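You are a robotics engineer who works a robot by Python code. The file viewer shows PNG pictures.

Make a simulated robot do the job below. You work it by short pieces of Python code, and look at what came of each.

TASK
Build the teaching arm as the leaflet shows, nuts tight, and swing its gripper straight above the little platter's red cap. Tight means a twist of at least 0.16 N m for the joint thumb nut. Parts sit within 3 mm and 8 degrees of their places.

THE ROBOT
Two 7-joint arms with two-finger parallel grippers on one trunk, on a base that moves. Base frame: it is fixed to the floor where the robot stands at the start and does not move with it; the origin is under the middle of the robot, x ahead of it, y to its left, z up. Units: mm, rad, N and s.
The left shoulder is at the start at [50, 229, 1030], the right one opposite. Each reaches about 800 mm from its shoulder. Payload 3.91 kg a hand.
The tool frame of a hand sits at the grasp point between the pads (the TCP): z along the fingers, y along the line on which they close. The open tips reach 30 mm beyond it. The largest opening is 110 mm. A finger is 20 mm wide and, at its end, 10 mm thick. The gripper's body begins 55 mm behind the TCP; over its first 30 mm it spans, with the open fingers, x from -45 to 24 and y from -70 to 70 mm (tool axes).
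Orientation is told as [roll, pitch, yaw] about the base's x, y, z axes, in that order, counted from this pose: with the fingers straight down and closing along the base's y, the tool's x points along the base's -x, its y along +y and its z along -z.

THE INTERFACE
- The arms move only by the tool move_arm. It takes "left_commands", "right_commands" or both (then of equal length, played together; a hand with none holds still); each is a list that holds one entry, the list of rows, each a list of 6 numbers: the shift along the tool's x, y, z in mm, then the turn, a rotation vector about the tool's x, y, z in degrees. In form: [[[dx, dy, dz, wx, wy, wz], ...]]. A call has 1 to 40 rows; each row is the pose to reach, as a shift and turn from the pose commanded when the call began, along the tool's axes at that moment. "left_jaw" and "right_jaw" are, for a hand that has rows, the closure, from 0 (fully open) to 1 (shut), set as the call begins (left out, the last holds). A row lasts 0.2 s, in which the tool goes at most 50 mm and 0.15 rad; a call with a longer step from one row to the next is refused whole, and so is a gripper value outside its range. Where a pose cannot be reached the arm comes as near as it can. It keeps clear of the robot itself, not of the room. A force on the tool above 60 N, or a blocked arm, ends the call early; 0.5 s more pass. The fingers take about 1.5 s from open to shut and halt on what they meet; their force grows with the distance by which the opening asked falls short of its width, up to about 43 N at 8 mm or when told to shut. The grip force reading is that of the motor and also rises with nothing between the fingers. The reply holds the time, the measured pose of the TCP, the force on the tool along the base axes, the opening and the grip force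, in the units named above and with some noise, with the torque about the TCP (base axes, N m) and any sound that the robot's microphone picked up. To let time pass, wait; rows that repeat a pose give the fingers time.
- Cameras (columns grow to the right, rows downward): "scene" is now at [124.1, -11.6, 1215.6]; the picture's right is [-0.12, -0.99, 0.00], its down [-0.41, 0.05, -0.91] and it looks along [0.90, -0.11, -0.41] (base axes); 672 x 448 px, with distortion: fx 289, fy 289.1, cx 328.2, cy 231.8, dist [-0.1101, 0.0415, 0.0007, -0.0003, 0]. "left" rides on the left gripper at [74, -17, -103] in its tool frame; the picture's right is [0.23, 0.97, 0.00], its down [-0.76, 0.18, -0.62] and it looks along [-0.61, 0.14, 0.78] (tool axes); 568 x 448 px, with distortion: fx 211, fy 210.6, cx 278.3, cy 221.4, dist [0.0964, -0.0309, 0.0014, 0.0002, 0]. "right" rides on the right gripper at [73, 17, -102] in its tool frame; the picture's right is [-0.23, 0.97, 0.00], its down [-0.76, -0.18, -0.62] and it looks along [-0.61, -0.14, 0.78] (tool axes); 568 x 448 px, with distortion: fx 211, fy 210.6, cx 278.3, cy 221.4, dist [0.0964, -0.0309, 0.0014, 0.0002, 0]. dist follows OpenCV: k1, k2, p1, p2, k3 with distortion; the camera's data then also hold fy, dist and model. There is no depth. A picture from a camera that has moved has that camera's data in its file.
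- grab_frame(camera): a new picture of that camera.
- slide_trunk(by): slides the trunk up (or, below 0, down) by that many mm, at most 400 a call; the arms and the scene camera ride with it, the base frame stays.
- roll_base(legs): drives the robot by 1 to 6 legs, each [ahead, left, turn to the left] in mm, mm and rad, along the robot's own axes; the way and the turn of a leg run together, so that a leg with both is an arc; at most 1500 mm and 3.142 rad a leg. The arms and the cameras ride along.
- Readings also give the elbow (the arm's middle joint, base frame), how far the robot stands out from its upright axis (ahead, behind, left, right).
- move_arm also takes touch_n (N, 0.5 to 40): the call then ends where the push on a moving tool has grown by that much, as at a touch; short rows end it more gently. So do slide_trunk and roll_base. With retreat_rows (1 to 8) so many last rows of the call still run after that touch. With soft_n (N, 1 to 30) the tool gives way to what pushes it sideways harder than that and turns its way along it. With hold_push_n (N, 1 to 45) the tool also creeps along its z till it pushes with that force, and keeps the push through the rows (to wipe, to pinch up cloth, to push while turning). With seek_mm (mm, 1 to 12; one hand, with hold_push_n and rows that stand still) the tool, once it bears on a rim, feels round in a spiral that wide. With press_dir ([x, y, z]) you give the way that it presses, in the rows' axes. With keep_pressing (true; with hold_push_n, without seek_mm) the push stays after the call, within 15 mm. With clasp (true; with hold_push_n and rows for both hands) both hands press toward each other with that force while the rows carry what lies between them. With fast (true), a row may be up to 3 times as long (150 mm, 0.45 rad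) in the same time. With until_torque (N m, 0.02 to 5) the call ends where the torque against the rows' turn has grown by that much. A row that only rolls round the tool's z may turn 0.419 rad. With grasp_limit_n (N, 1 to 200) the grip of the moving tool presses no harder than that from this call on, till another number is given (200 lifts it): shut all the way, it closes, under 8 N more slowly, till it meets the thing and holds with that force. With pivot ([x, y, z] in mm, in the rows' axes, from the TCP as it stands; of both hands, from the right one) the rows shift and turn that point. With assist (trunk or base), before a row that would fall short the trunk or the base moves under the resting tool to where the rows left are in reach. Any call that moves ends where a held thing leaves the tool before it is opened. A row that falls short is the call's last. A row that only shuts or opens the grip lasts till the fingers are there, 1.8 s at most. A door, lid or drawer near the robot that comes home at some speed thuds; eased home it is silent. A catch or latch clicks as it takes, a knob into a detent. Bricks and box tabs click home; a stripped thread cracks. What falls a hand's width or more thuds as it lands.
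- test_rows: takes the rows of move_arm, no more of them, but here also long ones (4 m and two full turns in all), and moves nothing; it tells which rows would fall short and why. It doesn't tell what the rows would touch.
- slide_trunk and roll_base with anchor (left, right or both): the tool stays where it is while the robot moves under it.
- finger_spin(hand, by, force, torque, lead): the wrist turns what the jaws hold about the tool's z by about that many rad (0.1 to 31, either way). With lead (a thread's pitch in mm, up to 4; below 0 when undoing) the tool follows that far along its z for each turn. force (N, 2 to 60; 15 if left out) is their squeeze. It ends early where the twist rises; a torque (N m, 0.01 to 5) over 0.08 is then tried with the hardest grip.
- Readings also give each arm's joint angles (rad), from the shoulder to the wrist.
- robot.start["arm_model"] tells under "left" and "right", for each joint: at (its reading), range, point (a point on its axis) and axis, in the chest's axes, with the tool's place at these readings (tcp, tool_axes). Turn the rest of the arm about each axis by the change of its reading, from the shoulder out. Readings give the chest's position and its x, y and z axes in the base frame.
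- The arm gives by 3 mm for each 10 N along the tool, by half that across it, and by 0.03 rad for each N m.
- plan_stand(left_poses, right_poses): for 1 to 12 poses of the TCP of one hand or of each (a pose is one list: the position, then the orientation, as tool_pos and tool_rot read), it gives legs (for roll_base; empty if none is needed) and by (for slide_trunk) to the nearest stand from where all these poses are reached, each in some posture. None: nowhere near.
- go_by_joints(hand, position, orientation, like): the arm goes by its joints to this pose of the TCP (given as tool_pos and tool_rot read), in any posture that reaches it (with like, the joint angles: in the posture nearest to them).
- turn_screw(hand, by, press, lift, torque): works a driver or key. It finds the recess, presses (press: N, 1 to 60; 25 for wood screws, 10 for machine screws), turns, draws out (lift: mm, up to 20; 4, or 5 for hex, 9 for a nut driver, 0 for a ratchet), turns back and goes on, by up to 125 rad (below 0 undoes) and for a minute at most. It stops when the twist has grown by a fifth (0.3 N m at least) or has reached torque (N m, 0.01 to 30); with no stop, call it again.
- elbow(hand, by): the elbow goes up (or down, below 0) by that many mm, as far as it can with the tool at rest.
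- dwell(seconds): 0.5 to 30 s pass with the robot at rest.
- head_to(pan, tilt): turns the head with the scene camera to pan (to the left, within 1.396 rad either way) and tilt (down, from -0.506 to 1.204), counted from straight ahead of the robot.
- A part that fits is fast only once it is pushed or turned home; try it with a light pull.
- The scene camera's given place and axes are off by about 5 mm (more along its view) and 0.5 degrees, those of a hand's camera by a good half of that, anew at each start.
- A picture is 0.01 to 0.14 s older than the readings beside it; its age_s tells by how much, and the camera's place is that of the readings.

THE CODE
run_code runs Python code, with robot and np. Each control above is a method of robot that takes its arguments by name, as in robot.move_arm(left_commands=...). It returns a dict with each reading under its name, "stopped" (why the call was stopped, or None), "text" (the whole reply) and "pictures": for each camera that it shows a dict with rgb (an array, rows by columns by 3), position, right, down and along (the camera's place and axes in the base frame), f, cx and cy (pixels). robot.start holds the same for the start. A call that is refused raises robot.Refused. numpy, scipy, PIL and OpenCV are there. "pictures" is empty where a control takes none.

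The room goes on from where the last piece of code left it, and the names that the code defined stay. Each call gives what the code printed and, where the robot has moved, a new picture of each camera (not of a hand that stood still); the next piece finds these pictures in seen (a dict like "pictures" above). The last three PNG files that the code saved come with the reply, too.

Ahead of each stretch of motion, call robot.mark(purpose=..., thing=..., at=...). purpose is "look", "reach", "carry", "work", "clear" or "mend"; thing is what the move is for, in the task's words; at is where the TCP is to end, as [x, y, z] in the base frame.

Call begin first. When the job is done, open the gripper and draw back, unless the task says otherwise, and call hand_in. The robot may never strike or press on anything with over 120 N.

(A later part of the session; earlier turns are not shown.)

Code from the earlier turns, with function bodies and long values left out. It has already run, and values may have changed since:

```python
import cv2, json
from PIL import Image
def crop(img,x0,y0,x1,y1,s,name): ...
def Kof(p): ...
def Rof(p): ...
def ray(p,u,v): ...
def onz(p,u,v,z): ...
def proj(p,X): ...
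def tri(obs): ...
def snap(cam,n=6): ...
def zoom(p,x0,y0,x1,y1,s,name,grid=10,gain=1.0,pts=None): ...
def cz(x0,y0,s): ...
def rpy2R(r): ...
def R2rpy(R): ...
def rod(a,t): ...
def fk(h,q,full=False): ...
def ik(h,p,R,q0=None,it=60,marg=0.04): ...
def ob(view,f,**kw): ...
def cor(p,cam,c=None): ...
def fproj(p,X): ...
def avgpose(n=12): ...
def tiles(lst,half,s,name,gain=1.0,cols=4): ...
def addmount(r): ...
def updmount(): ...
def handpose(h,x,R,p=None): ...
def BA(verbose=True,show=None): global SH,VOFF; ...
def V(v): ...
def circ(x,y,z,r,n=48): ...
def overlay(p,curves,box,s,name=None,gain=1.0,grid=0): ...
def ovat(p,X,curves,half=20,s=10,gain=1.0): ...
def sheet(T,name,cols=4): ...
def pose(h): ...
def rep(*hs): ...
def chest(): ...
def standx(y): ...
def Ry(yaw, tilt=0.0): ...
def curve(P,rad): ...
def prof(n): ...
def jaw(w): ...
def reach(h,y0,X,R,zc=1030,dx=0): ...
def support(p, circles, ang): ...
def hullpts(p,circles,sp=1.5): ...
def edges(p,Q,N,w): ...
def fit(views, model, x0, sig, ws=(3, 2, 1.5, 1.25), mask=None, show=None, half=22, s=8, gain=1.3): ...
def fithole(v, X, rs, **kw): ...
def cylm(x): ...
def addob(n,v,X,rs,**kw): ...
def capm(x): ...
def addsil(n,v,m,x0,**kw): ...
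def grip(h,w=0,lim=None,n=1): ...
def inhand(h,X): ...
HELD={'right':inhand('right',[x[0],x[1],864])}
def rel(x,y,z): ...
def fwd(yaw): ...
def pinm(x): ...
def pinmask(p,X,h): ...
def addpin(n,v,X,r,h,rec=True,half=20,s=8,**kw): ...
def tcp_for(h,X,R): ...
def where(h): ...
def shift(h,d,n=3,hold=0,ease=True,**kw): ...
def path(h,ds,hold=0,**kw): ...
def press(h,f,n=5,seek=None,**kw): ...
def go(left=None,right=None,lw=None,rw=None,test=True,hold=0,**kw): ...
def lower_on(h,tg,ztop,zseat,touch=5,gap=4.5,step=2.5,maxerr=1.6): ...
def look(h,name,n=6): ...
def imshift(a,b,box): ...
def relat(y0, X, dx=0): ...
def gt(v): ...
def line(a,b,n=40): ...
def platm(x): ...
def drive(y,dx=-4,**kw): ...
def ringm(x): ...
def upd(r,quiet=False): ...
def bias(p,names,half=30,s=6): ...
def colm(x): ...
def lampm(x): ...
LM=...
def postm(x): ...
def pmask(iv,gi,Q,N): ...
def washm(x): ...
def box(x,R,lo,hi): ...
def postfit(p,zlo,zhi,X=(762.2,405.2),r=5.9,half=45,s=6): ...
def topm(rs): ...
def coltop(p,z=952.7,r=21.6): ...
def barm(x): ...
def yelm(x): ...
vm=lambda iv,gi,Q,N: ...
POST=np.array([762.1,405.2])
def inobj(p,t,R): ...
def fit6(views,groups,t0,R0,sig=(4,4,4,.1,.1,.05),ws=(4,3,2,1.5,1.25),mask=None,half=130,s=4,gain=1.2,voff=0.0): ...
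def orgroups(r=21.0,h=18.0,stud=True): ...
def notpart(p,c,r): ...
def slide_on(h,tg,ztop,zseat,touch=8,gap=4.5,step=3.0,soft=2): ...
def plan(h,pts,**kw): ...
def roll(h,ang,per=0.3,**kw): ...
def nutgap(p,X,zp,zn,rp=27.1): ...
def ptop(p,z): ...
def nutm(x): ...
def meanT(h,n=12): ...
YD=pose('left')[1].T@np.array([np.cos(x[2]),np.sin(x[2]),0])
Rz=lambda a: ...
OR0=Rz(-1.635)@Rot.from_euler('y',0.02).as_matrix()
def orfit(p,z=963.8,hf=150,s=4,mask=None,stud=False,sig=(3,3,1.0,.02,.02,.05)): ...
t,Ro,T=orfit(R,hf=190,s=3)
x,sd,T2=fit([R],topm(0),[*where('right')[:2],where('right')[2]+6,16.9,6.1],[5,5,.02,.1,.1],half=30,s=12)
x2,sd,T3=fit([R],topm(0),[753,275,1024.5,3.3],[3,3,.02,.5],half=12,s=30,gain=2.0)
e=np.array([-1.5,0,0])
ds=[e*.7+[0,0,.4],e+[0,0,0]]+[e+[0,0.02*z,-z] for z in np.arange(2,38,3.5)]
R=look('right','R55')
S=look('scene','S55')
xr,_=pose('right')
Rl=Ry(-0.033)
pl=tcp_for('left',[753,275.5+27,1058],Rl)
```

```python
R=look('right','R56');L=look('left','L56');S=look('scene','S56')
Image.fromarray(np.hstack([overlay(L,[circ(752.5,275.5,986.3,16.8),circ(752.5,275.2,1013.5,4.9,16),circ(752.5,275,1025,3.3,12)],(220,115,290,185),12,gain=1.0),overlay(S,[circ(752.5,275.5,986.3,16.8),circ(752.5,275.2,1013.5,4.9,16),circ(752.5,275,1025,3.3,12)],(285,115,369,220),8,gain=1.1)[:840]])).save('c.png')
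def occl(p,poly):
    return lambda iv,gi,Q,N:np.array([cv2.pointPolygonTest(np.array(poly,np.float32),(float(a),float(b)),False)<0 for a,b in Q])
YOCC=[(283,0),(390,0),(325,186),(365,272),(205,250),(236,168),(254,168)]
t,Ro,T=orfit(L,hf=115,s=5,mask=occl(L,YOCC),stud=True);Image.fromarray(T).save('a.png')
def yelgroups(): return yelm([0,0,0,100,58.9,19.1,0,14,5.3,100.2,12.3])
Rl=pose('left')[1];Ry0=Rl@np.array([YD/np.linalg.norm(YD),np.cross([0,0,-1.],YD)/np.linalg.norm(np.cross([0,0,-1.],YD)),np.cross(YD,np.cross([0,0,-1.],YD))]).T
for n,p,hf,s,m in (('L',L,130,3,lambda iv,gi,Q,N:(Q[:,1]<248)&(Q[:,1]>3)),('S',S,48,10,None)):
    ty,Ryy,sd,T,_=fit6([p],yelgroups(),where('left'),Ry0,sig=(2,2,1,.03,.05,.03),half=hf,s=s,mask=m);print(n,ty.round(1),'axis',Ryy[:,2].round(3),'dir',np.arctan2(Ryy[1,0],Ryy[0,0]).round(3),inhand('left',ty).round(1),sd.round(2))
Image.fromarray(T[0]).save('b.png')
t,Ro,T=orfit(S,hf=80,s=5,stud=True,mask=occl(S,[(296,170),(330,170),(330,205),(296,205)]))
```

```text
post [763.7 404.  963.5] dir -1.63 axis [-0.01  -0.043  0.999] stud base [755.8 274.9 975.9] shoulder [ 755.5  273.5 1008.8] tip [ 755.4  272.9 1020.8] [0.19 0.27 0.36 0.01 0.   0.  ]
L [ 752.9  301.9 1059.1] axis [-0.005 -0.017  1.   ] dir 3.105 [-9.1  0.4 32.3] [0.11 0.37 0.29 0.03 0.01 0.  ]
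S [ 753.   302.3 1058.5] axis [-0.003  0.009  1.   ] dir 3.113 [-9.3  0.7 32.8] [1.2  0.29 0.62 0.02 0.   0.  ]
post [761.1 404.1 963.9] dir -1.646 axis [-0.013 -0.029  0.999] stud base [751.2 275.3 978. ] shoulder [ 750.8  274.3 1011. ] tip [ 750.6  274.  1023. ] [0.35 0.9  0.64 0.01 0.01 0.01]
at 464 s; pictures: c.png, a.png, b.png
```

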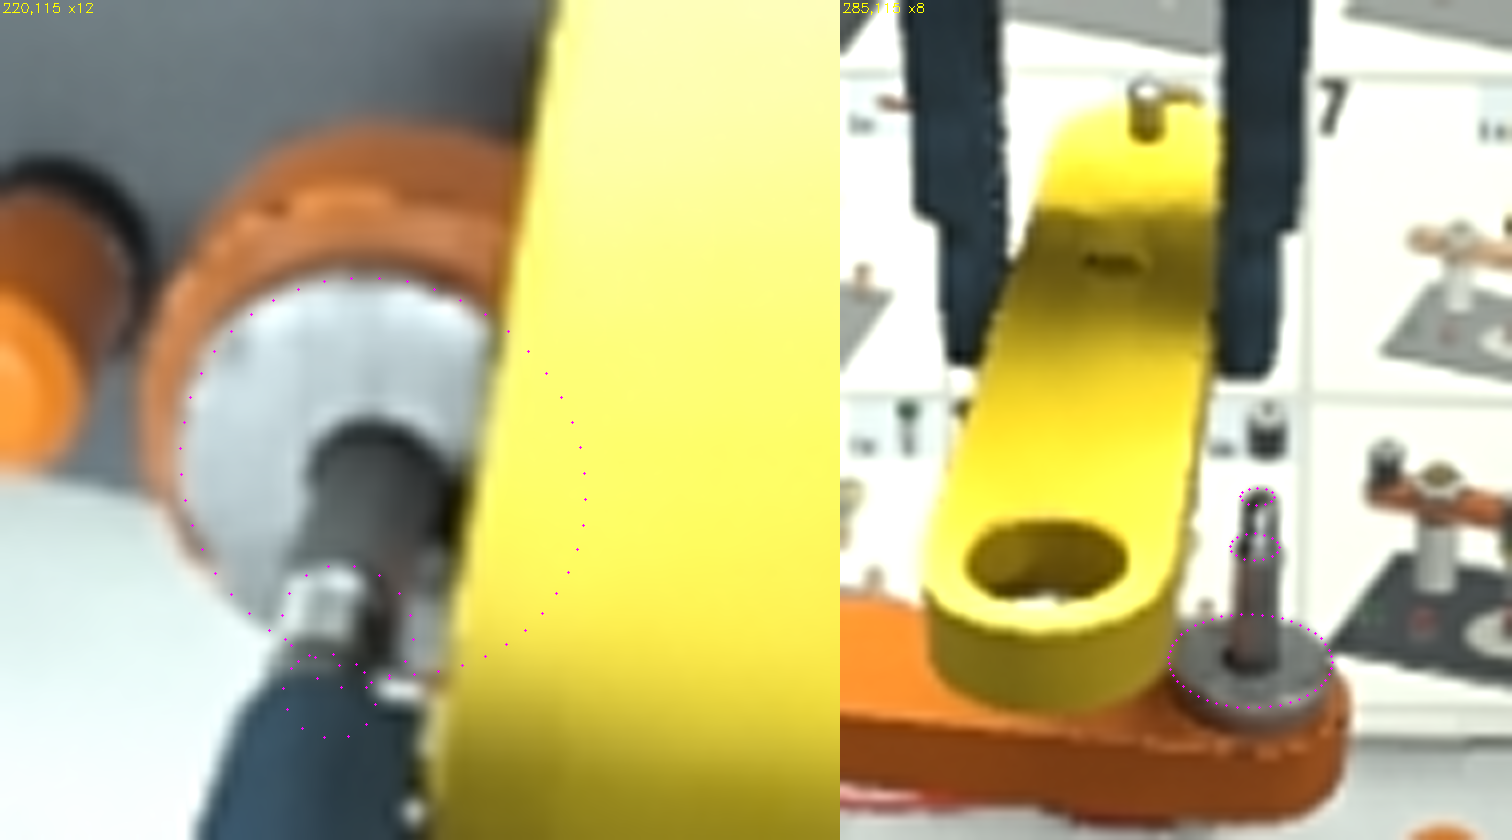

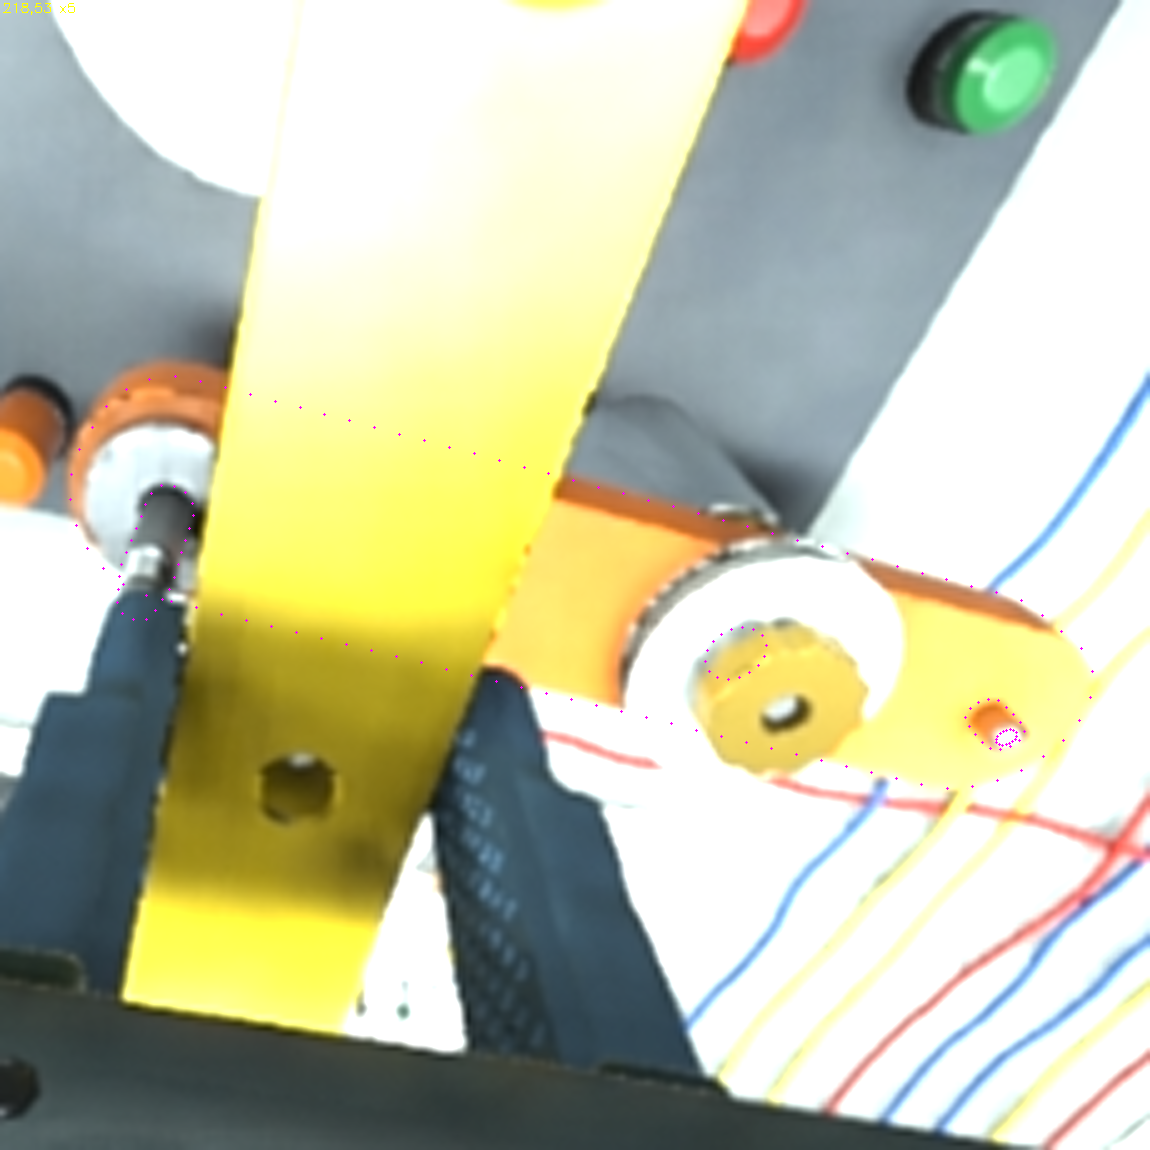

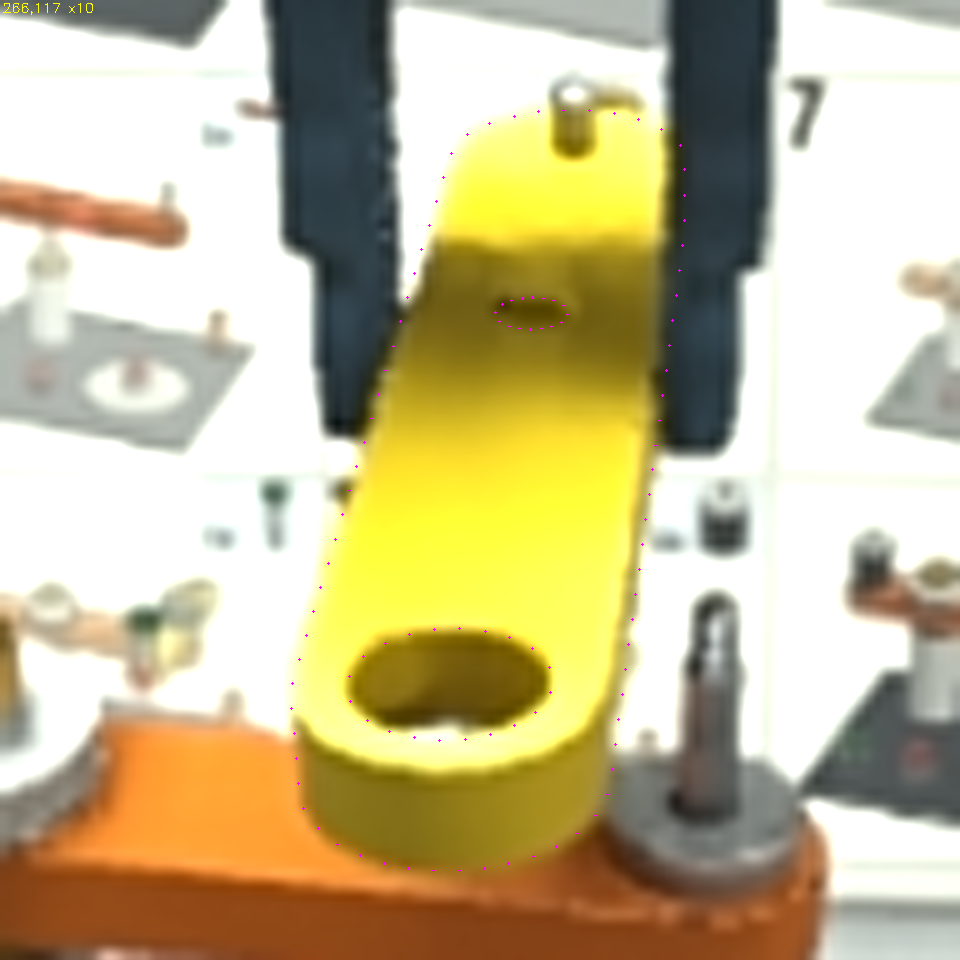

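```python
robot.mark(purpose='carry',thing='yellow link onto the stud',at=[742.8,275.3,1019])
tg=tcp_for('left',[751.8,274.6,1029.5],Ry(-0.035))
go(left=dict(pts=[tg+[0,3,16],tg],R=Ry(-0.035),step=11,rad=14))
L=look('left','L57');S=look('scene','S57')
ty,Ryy,sd,T,_=fit6([S],yelgroups(),where('left'),Ry0,sig=(2,2,1,.03,.05,.03),half=48,s=9);print('S',ty.round(1),inhand('left',ty).round(1))
Image.fromarray(np.hstack([overlay(L,[],(230,150,326,246),9,gain=1.2),T[0]])).save('c.png')
```

```text
L [741.8, 274.9, 1061.5] [-0.002, 0.001, -0.031] F [0.1, -0.2, -1.3] T [0.0, -0.02, 0.0] w 37.6 g 25.3 q [1.92, 0.22, -1.61, 1.28, -1.25, 1.7, -2.06] t 465.9
    left part at [ 750.8  275.  1028.6]
S [ 752.4  275.  1029.3] [-10.7   0.5  32.2]
at 466 s; pictures: scene, left, c.png
```

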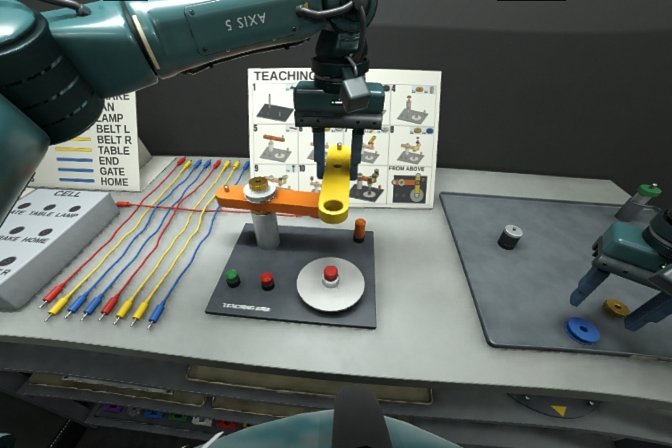

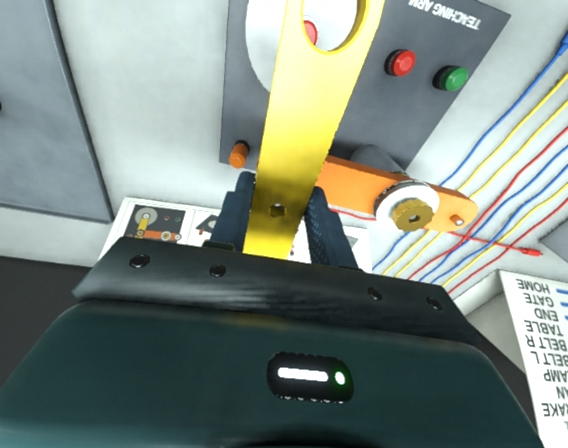

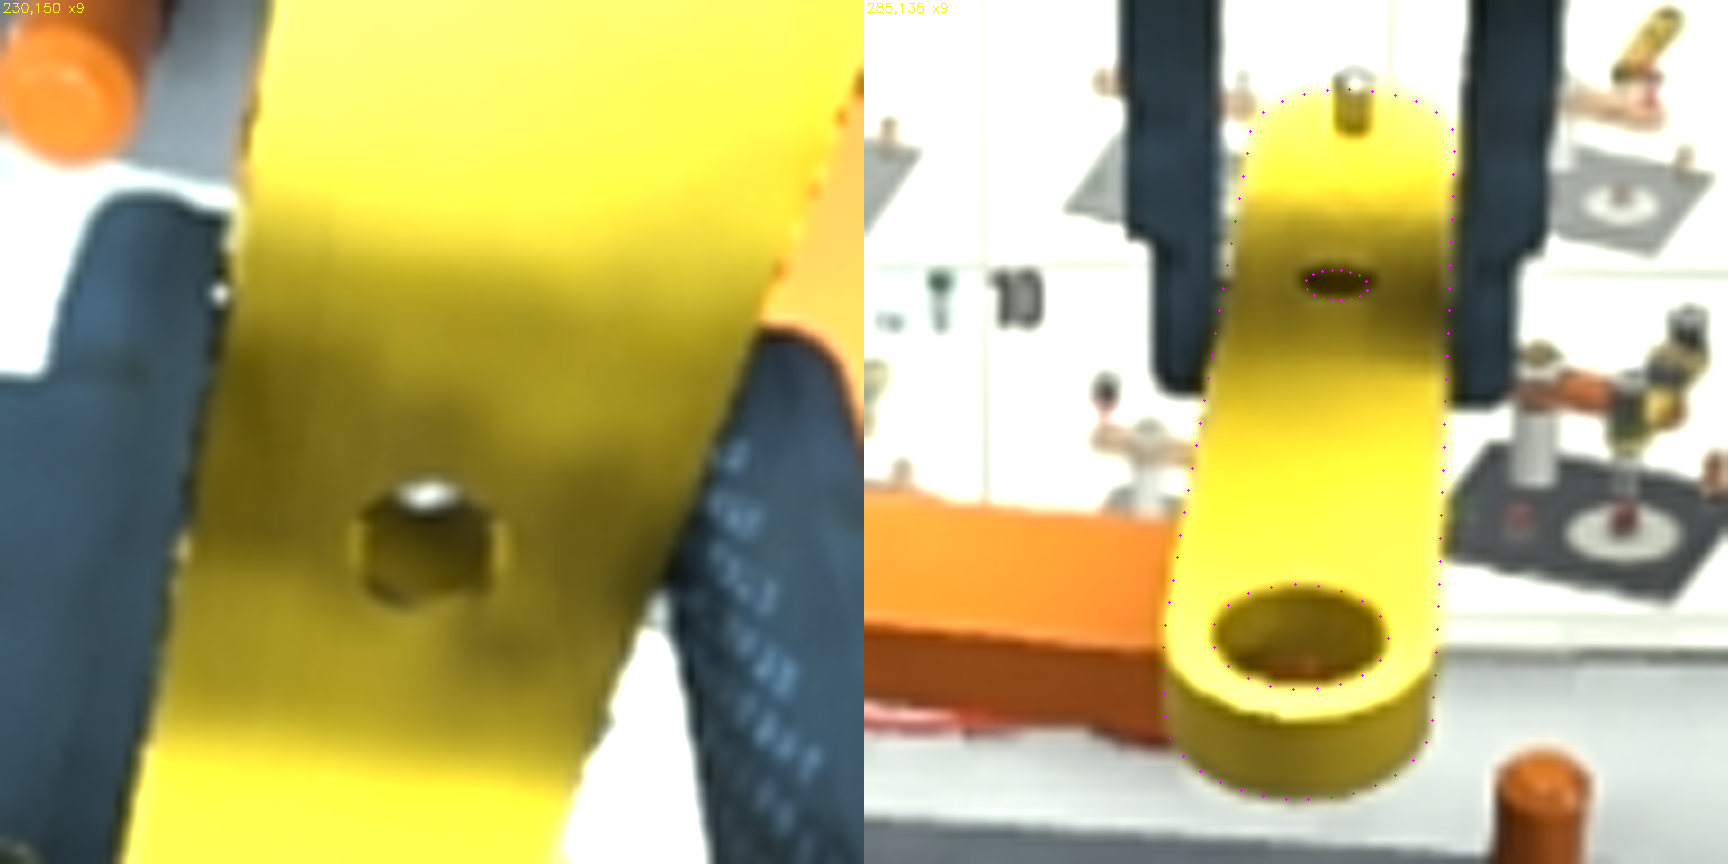

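```python
TT=[]
for v in ('L56','L57'):
    p=V(v);x,sd,T=fit([p],topm(0),[*POST,1008,14.9],[4,4,.02,.3],half=26,s=8);print(v,'nut',x.round(1));TT+=T
    x,sd,T=fit([p],LM['green'][0],LM['green'][1],[5,5,.02,.3,.3],half=26,s=8);print(v,'green',x.round(1));TT+=T
sheet(TT,'a.png',4)
```

```text
L56 nut [ 762.5  404.9 1008.    15.2]
L56 green [659.6 445.4 869.   10.9  28. ]
L57 nut [ 760.9  404.2 1008.    15. ]
L57 green [658.4 444.5 869.   10.9  28.1]
at 466 s; pictures: a.png
```

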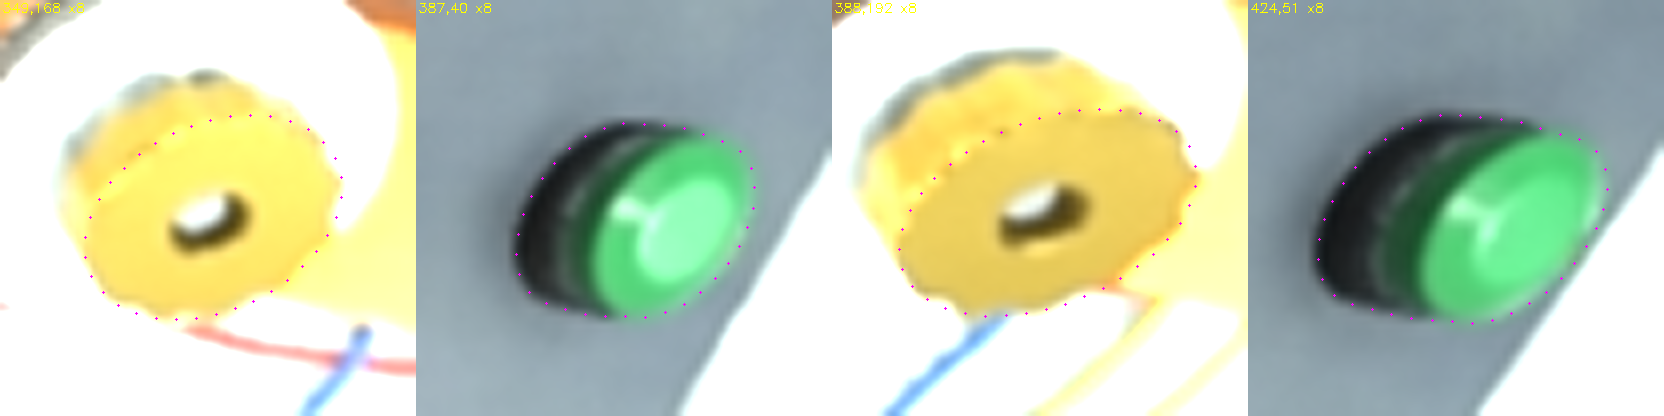

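```python
e=np.array([0,-0.4,0]);ds=[e+[0,0.012*z,-z] for z in np.arange(2,50,3.0)]
path('left',ds,touch_n=7,soft_n=2)
L=look('left','L58');S=look('scene','S58')
Image.fromarray(np.hstack([overlay(L,[],(230,150,326,246),9,gain=1.2),overlay(S,[],(285,150,381,246),9,gain=1.1)])).save('c.png')
```

```text
!! stopped in row 16 (left hand): the force on the tool changed by as much as was asked; the commanded pose now lies on the row's line, as far along as the tool got []
L [741.9, 274.3, 1021.0] [0.0, 0.001, -0.031] F [0.5, 0.0, 1.4] T [0.08, -0.04, 0.03] w 37.6 g 25.4 q [1.85, 0.24, -1.64, 1.34, -1.3, 1.63, -2.03] t 469.8
   part at [750.9 274.5 988.1]
at 470 s; pictures: scene, left, c.png
```

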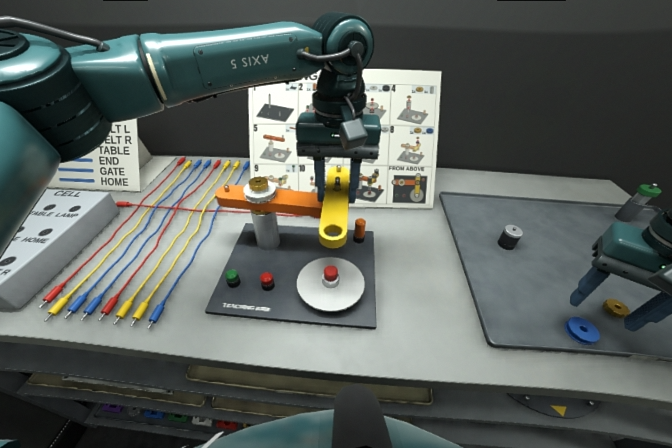

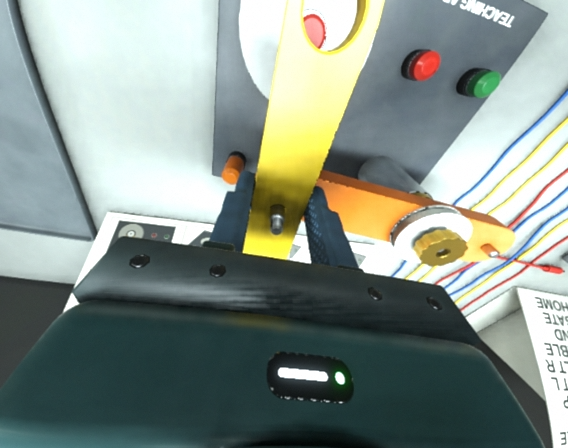

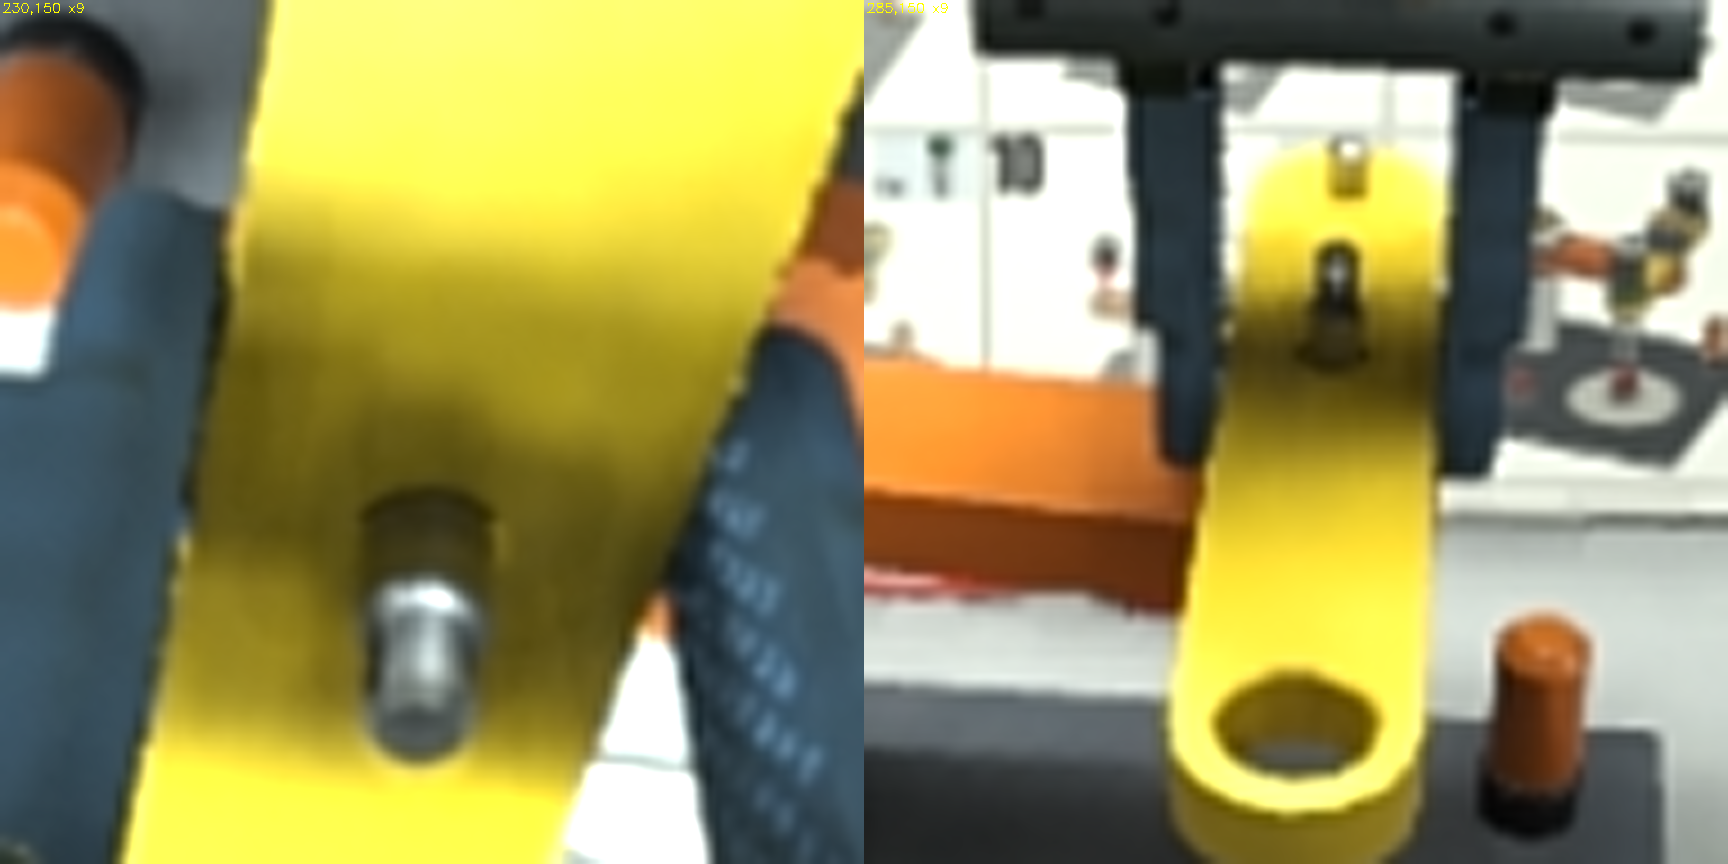

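```python
w=where('left');print(w)
cv=[circ(w[0],w[1],w[2]+14,5.5,20),circ(w[0],w[1]-.3,w[2]+14+11,5,20),circ(w[0],w[1]-.5,w[2]+14+23,3.9,16)]
ty,Ryy,sd,T,_=fit6([S],yelgroups(),where('left'),Ry0,sig=(1,2,1.5,.03,.05,.03),half=48,s=9);print('S',ty.round(1),inhand('left',ty).round(1),Ryy[:,2].round(3))
t,Ro,T2=orfit(S,hf=80,s=5,stud=True,mask=lambda iv,gi,Q,N:(Q[:,0]<316)|((gi==4)&(Q[:,1]<188)))
Image.fromarray(np.hstack([overlay(L,cv,(260,195,300,245),18,gain=1.2),overlay(S,cv,(322,160,352,196),25,gain=1.3)])).save('c.png');Image.fromarray(np.hstack([T[0][:800],T2])).save('a.png')
```

```text
[750.92228477 274.51175682 988.07513496]
S [750.6 275.2 988.1] [-8.7  1.2 32.8] [ 0.006 -0.002  1.   ]
post [761.  404.1 964.1] dir -1.647 axis [-0.014 -0.03   0.999] stud base [750.9 275.2 978.1] shoulder [ 750.5  274.2 1011.1] tip [ 750.3  273.9 1023.1] [0.48 1.02 0.75 0.01 0.01 0.01]
at 470 s; pictures: c.png, a.png
```

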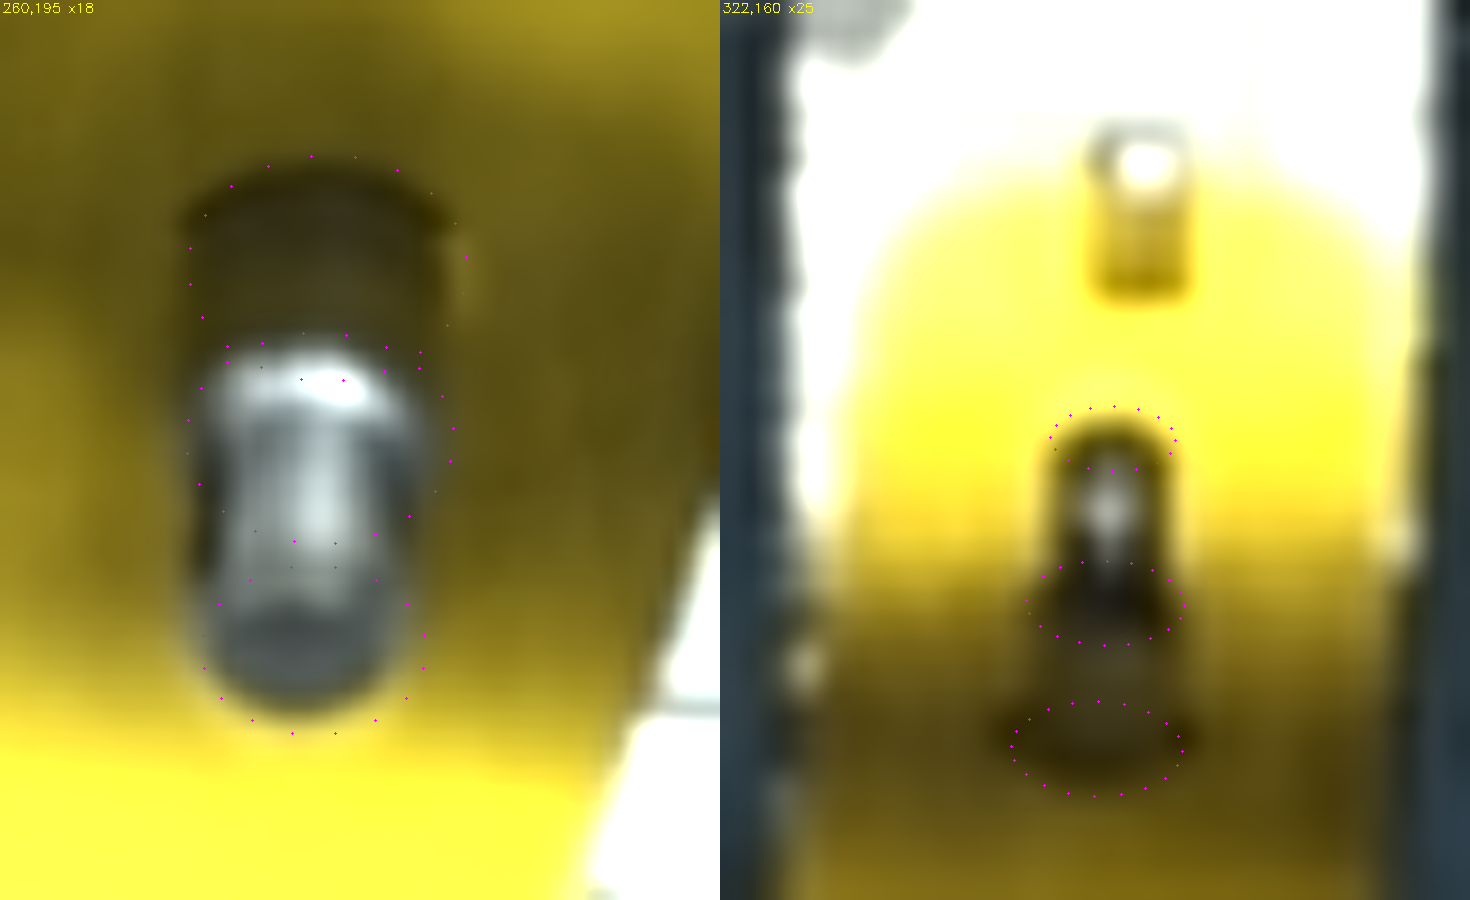

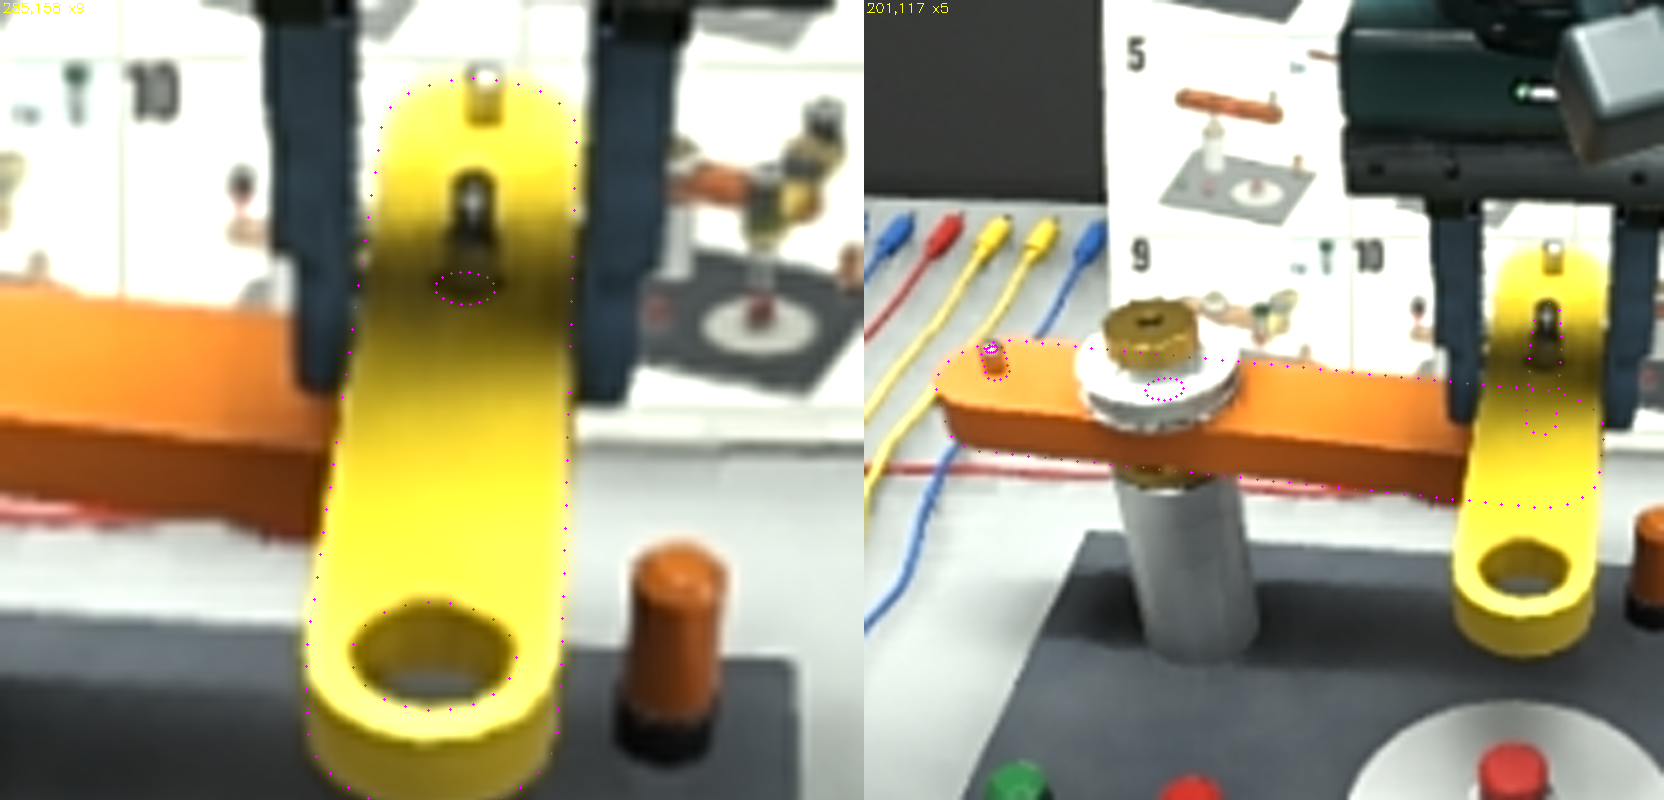

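```python
R=look('right','R58')
x,sd,T=fit([R],topm(0),[588.6,-114,873.3,21,5.5],[5,5,.02,1,1],half=36,s=10);print('blue',x.round(1),sd.round(2));BP=x.copy()
x,sd,T2=fit([R],topm(0),[629.5,-196,876,15,4],[5,5,.02,1,1],half=36,s=10);print('nut',x.round(1),sd.round(2));NP=x.copy()
Image.fromarray(np.hstack([T[0],T2[0]])).save('a.png')
```

```text
blue [ 588.4 -115.4  873.3   20.9    5.6] [0.1  0.09 0.02 0.08 0.15]
nut [ 629.4 -197.6  876.    15.6    4.3] [0.19 0.2  0.02 0.16 0.24]
at 470 s; pictures: a.png
```

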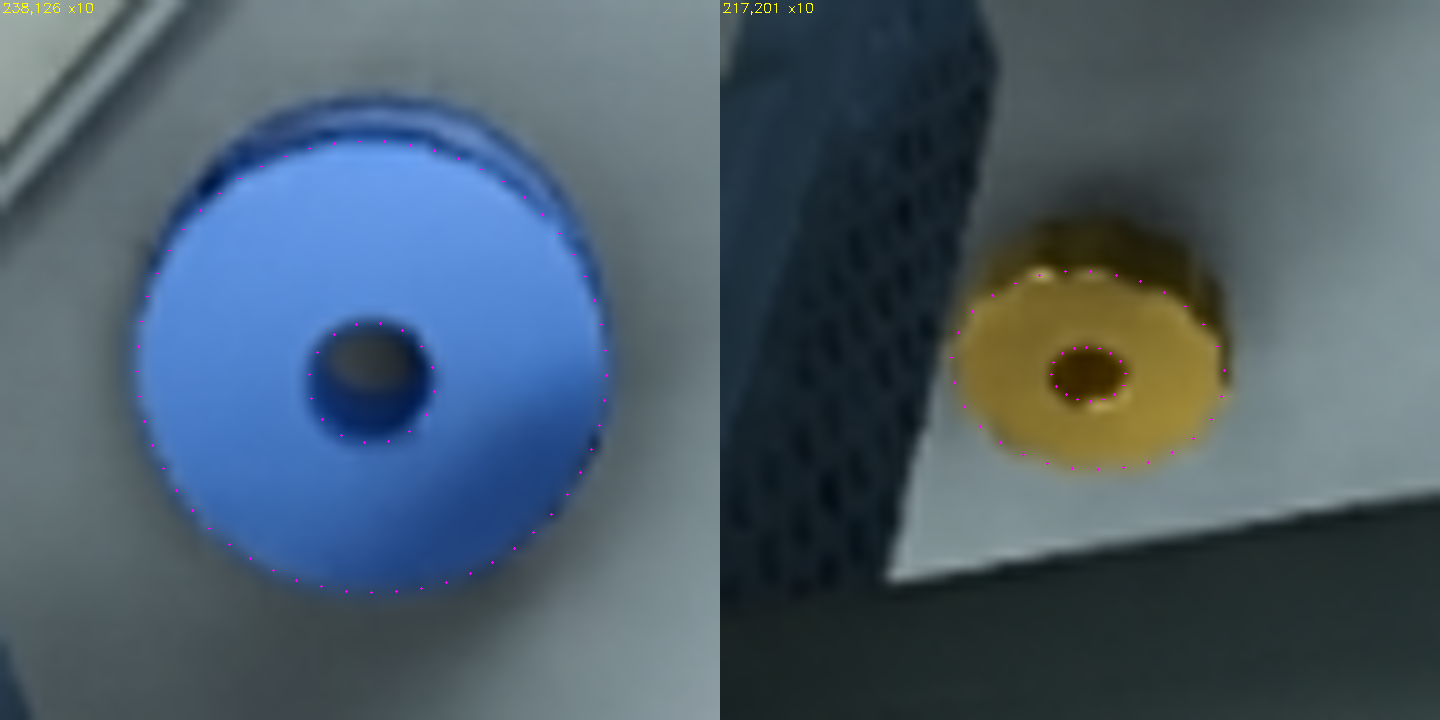

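```python
robot.mark(purpose='clear',thing='yellow link',at=[660,520,1100])
grip('left',52);HELD['left']=None;xl,_=pose('left')
robot.mark(purpose='reach',thing='blue pulley',at=[float(BP[0]),float(BP[1]),894])
go(left=dict(pts=[[xl[0],xl[1],1100],[660,520,1100]],R=Ry(-0.05),rad=35,step=40),right=dict(pts=[[BP[0],BP[1],920],[BP[0],BP[1],899]],R=Ry(-0.6),step=8,rad=15,delay=2),rw=52)
R=look('right','R59');x,sd,T=fit([R],topm(0),[*BP[:2],873.3,21,5.6],[5,5,.02,1,1],half=36,s=10);print('blue',x.round(1));BP=x.copy()
t,_=pose('right');e=np.r_[BP[:2]-t[:2],0];print(e.round(1))
if np.linalg.norm(e)<4: path('right',[e*min(1,(k+1)/2)+[0,0,-1.3*(k+1)] for k in range(7)],touch_n=2.5)
```

```text
L [741.8, 274.6, 1018.5] [0.0, 0.001, -0.031] F [1.7, 1.2, 0.1] T [0.0, -0.02, -0.02] w 51.8 g 0.1 q [1.85, 0.24, -1.64, 1.34, -1.3, 1.63, -2.03] t 470.3
L [660.0, 519.7, 1103.3] [0.001, 0.002, -0.051] F [-0.6, 0.4, 0.2] T [-0.02, 0.0, 0.03] w 51.8 g 0.0 q [2.03, 0.99, -1.53, 1.83, -1.2, 1.91, -2.24] t 473.2
R [588.9, -114.8, 899.5] [0.0, 0.003, -0.598] F [-0.6, -0.5, -0.2] T [0.02, -0.01, 0.01] w 51.8 g 0.1 q [1.66, 1.45, -1.72, 2.09, -1.59, 1.52, -1.94] t 473.2
blue [ 588.8 -115.6  873.3   21.1    5.7]
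[-0.1 -0.8  0. ]
!! stopped in row 5 (right hand): the force on the tool changed by as much as was asked; the commanded pose now lies on the row's line, as far along as the tool got []
R [587.7, -116.5, 893.8] [0.0, 0.001, -0.598] F [0.2, -0.5, -0.3] T [-0.02, -0.01, 0.03] w 51.8 g 0.1 q [1.65, 1.45, -1.72, 2.09, -1.6, 1.5, -1.94] t 474.7
at 475 s; pictures: scene, right, left
```

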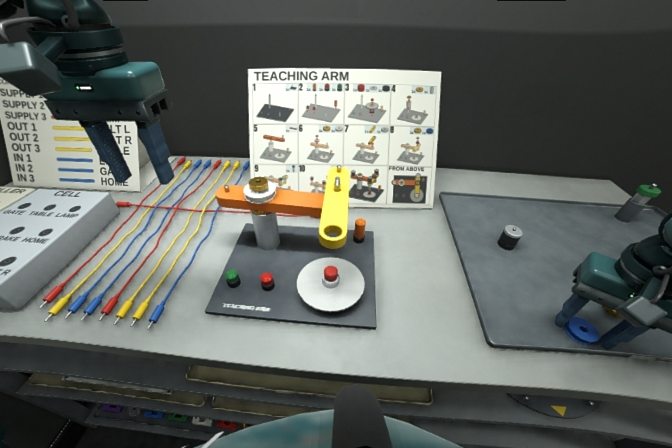

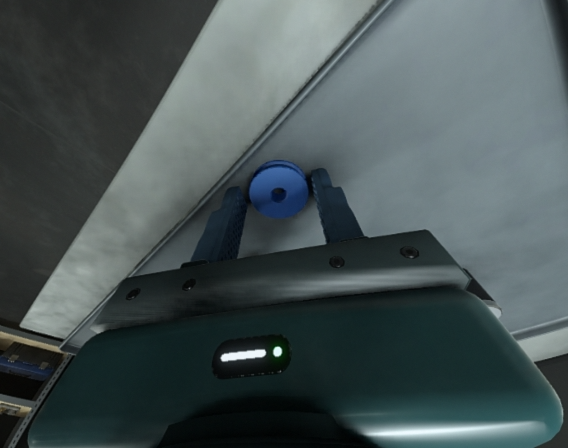

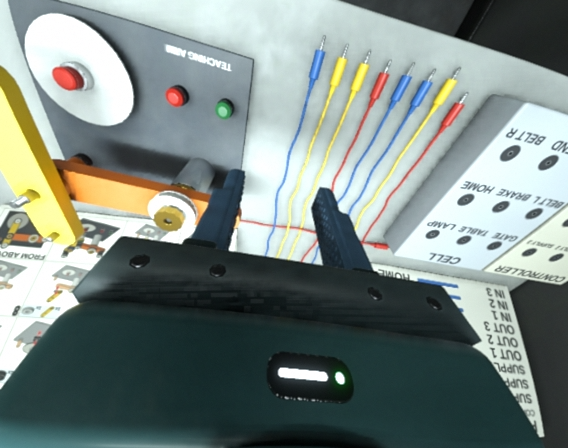

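```python
grip('right',0,26)
R=look('right','R60');L=look('left','L60');S=look('scene','S60')
zf=pose('right')[0][2]-30.3
x,sd,T=fit([R],topm(0),[*BP[:2],zf+10,21,5.6],[5,5,.02,1,1],half=36,s=10);print('blue',x.round(1));HELD['right']=inhand('right',[x[0],x[1],zf]);print(HELD['right'].round(2))
def yelfit(p,t0=(751.5,275,987.5),a=3.11,hf=48,s=9,mask=None,sig=(3,3,1.5,.03,.04,.08),pin=True):
    g=yelgroups()+([[(-58.9,0,14,3.9),(-58.9,0,22.8,3.9),(-58.9,0,24,2.7)]] if pin else []);g.pop(1)
    t,Ro,sd,T,_=fit6([p],g,np.array(t0,float),Rz(a),sig=sig,half=hf,s=s,mask=mask)
    print('yellow',t.round(1),'dir',np.arctan2(Ro[1,0],Ro[0,0]).round(3),'axis',Ro[:,2].round(3),'big',(t+Ro@[100.2,0,14]).round(1),'pin',(t+Ro@[-58.9,0,14]).round(1),'tip',(t+Ro@[0,0,37]).round(1),sd.round(2));return t,Ro,T[0]
t,Ro,T2=yelfit(S)
Image.fromarray(np.hstack([T[0],T2[:720]])).save('a.png');Image.fromarray(overlay(L,[],(0,120,120,260),7,gain=1.1)).save('b.png')
```

```text
R [587.7, -116.4, 894.0] [0.0, 0.001, -0.598] F [0.2, 0.2, 0.3] T [0.02, 0.01, 0.01] w 40.2 g 25.1 q [1.65, 1.45, -1.72, 2.09, -1.6, 1.5, -1.94] t 475.6
blue [ 586.5 -115.9  873.7   20.9    5.5]
[ 1.27 -0.28 30.3 ]
yellow [749.9 274.4 987.9] dir 3.104 axis [ 0.008 -0.003  1.   ] big [ 649.9  278.1 1002.7] pin [ 808.9  272.2 1001.4] tip [ 750.2  274.3 1024.9] [1.42 0.3  0.97 0.02 0.   0.  ]
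at 476 s; pictures: scene, right, a.png, b.png
```

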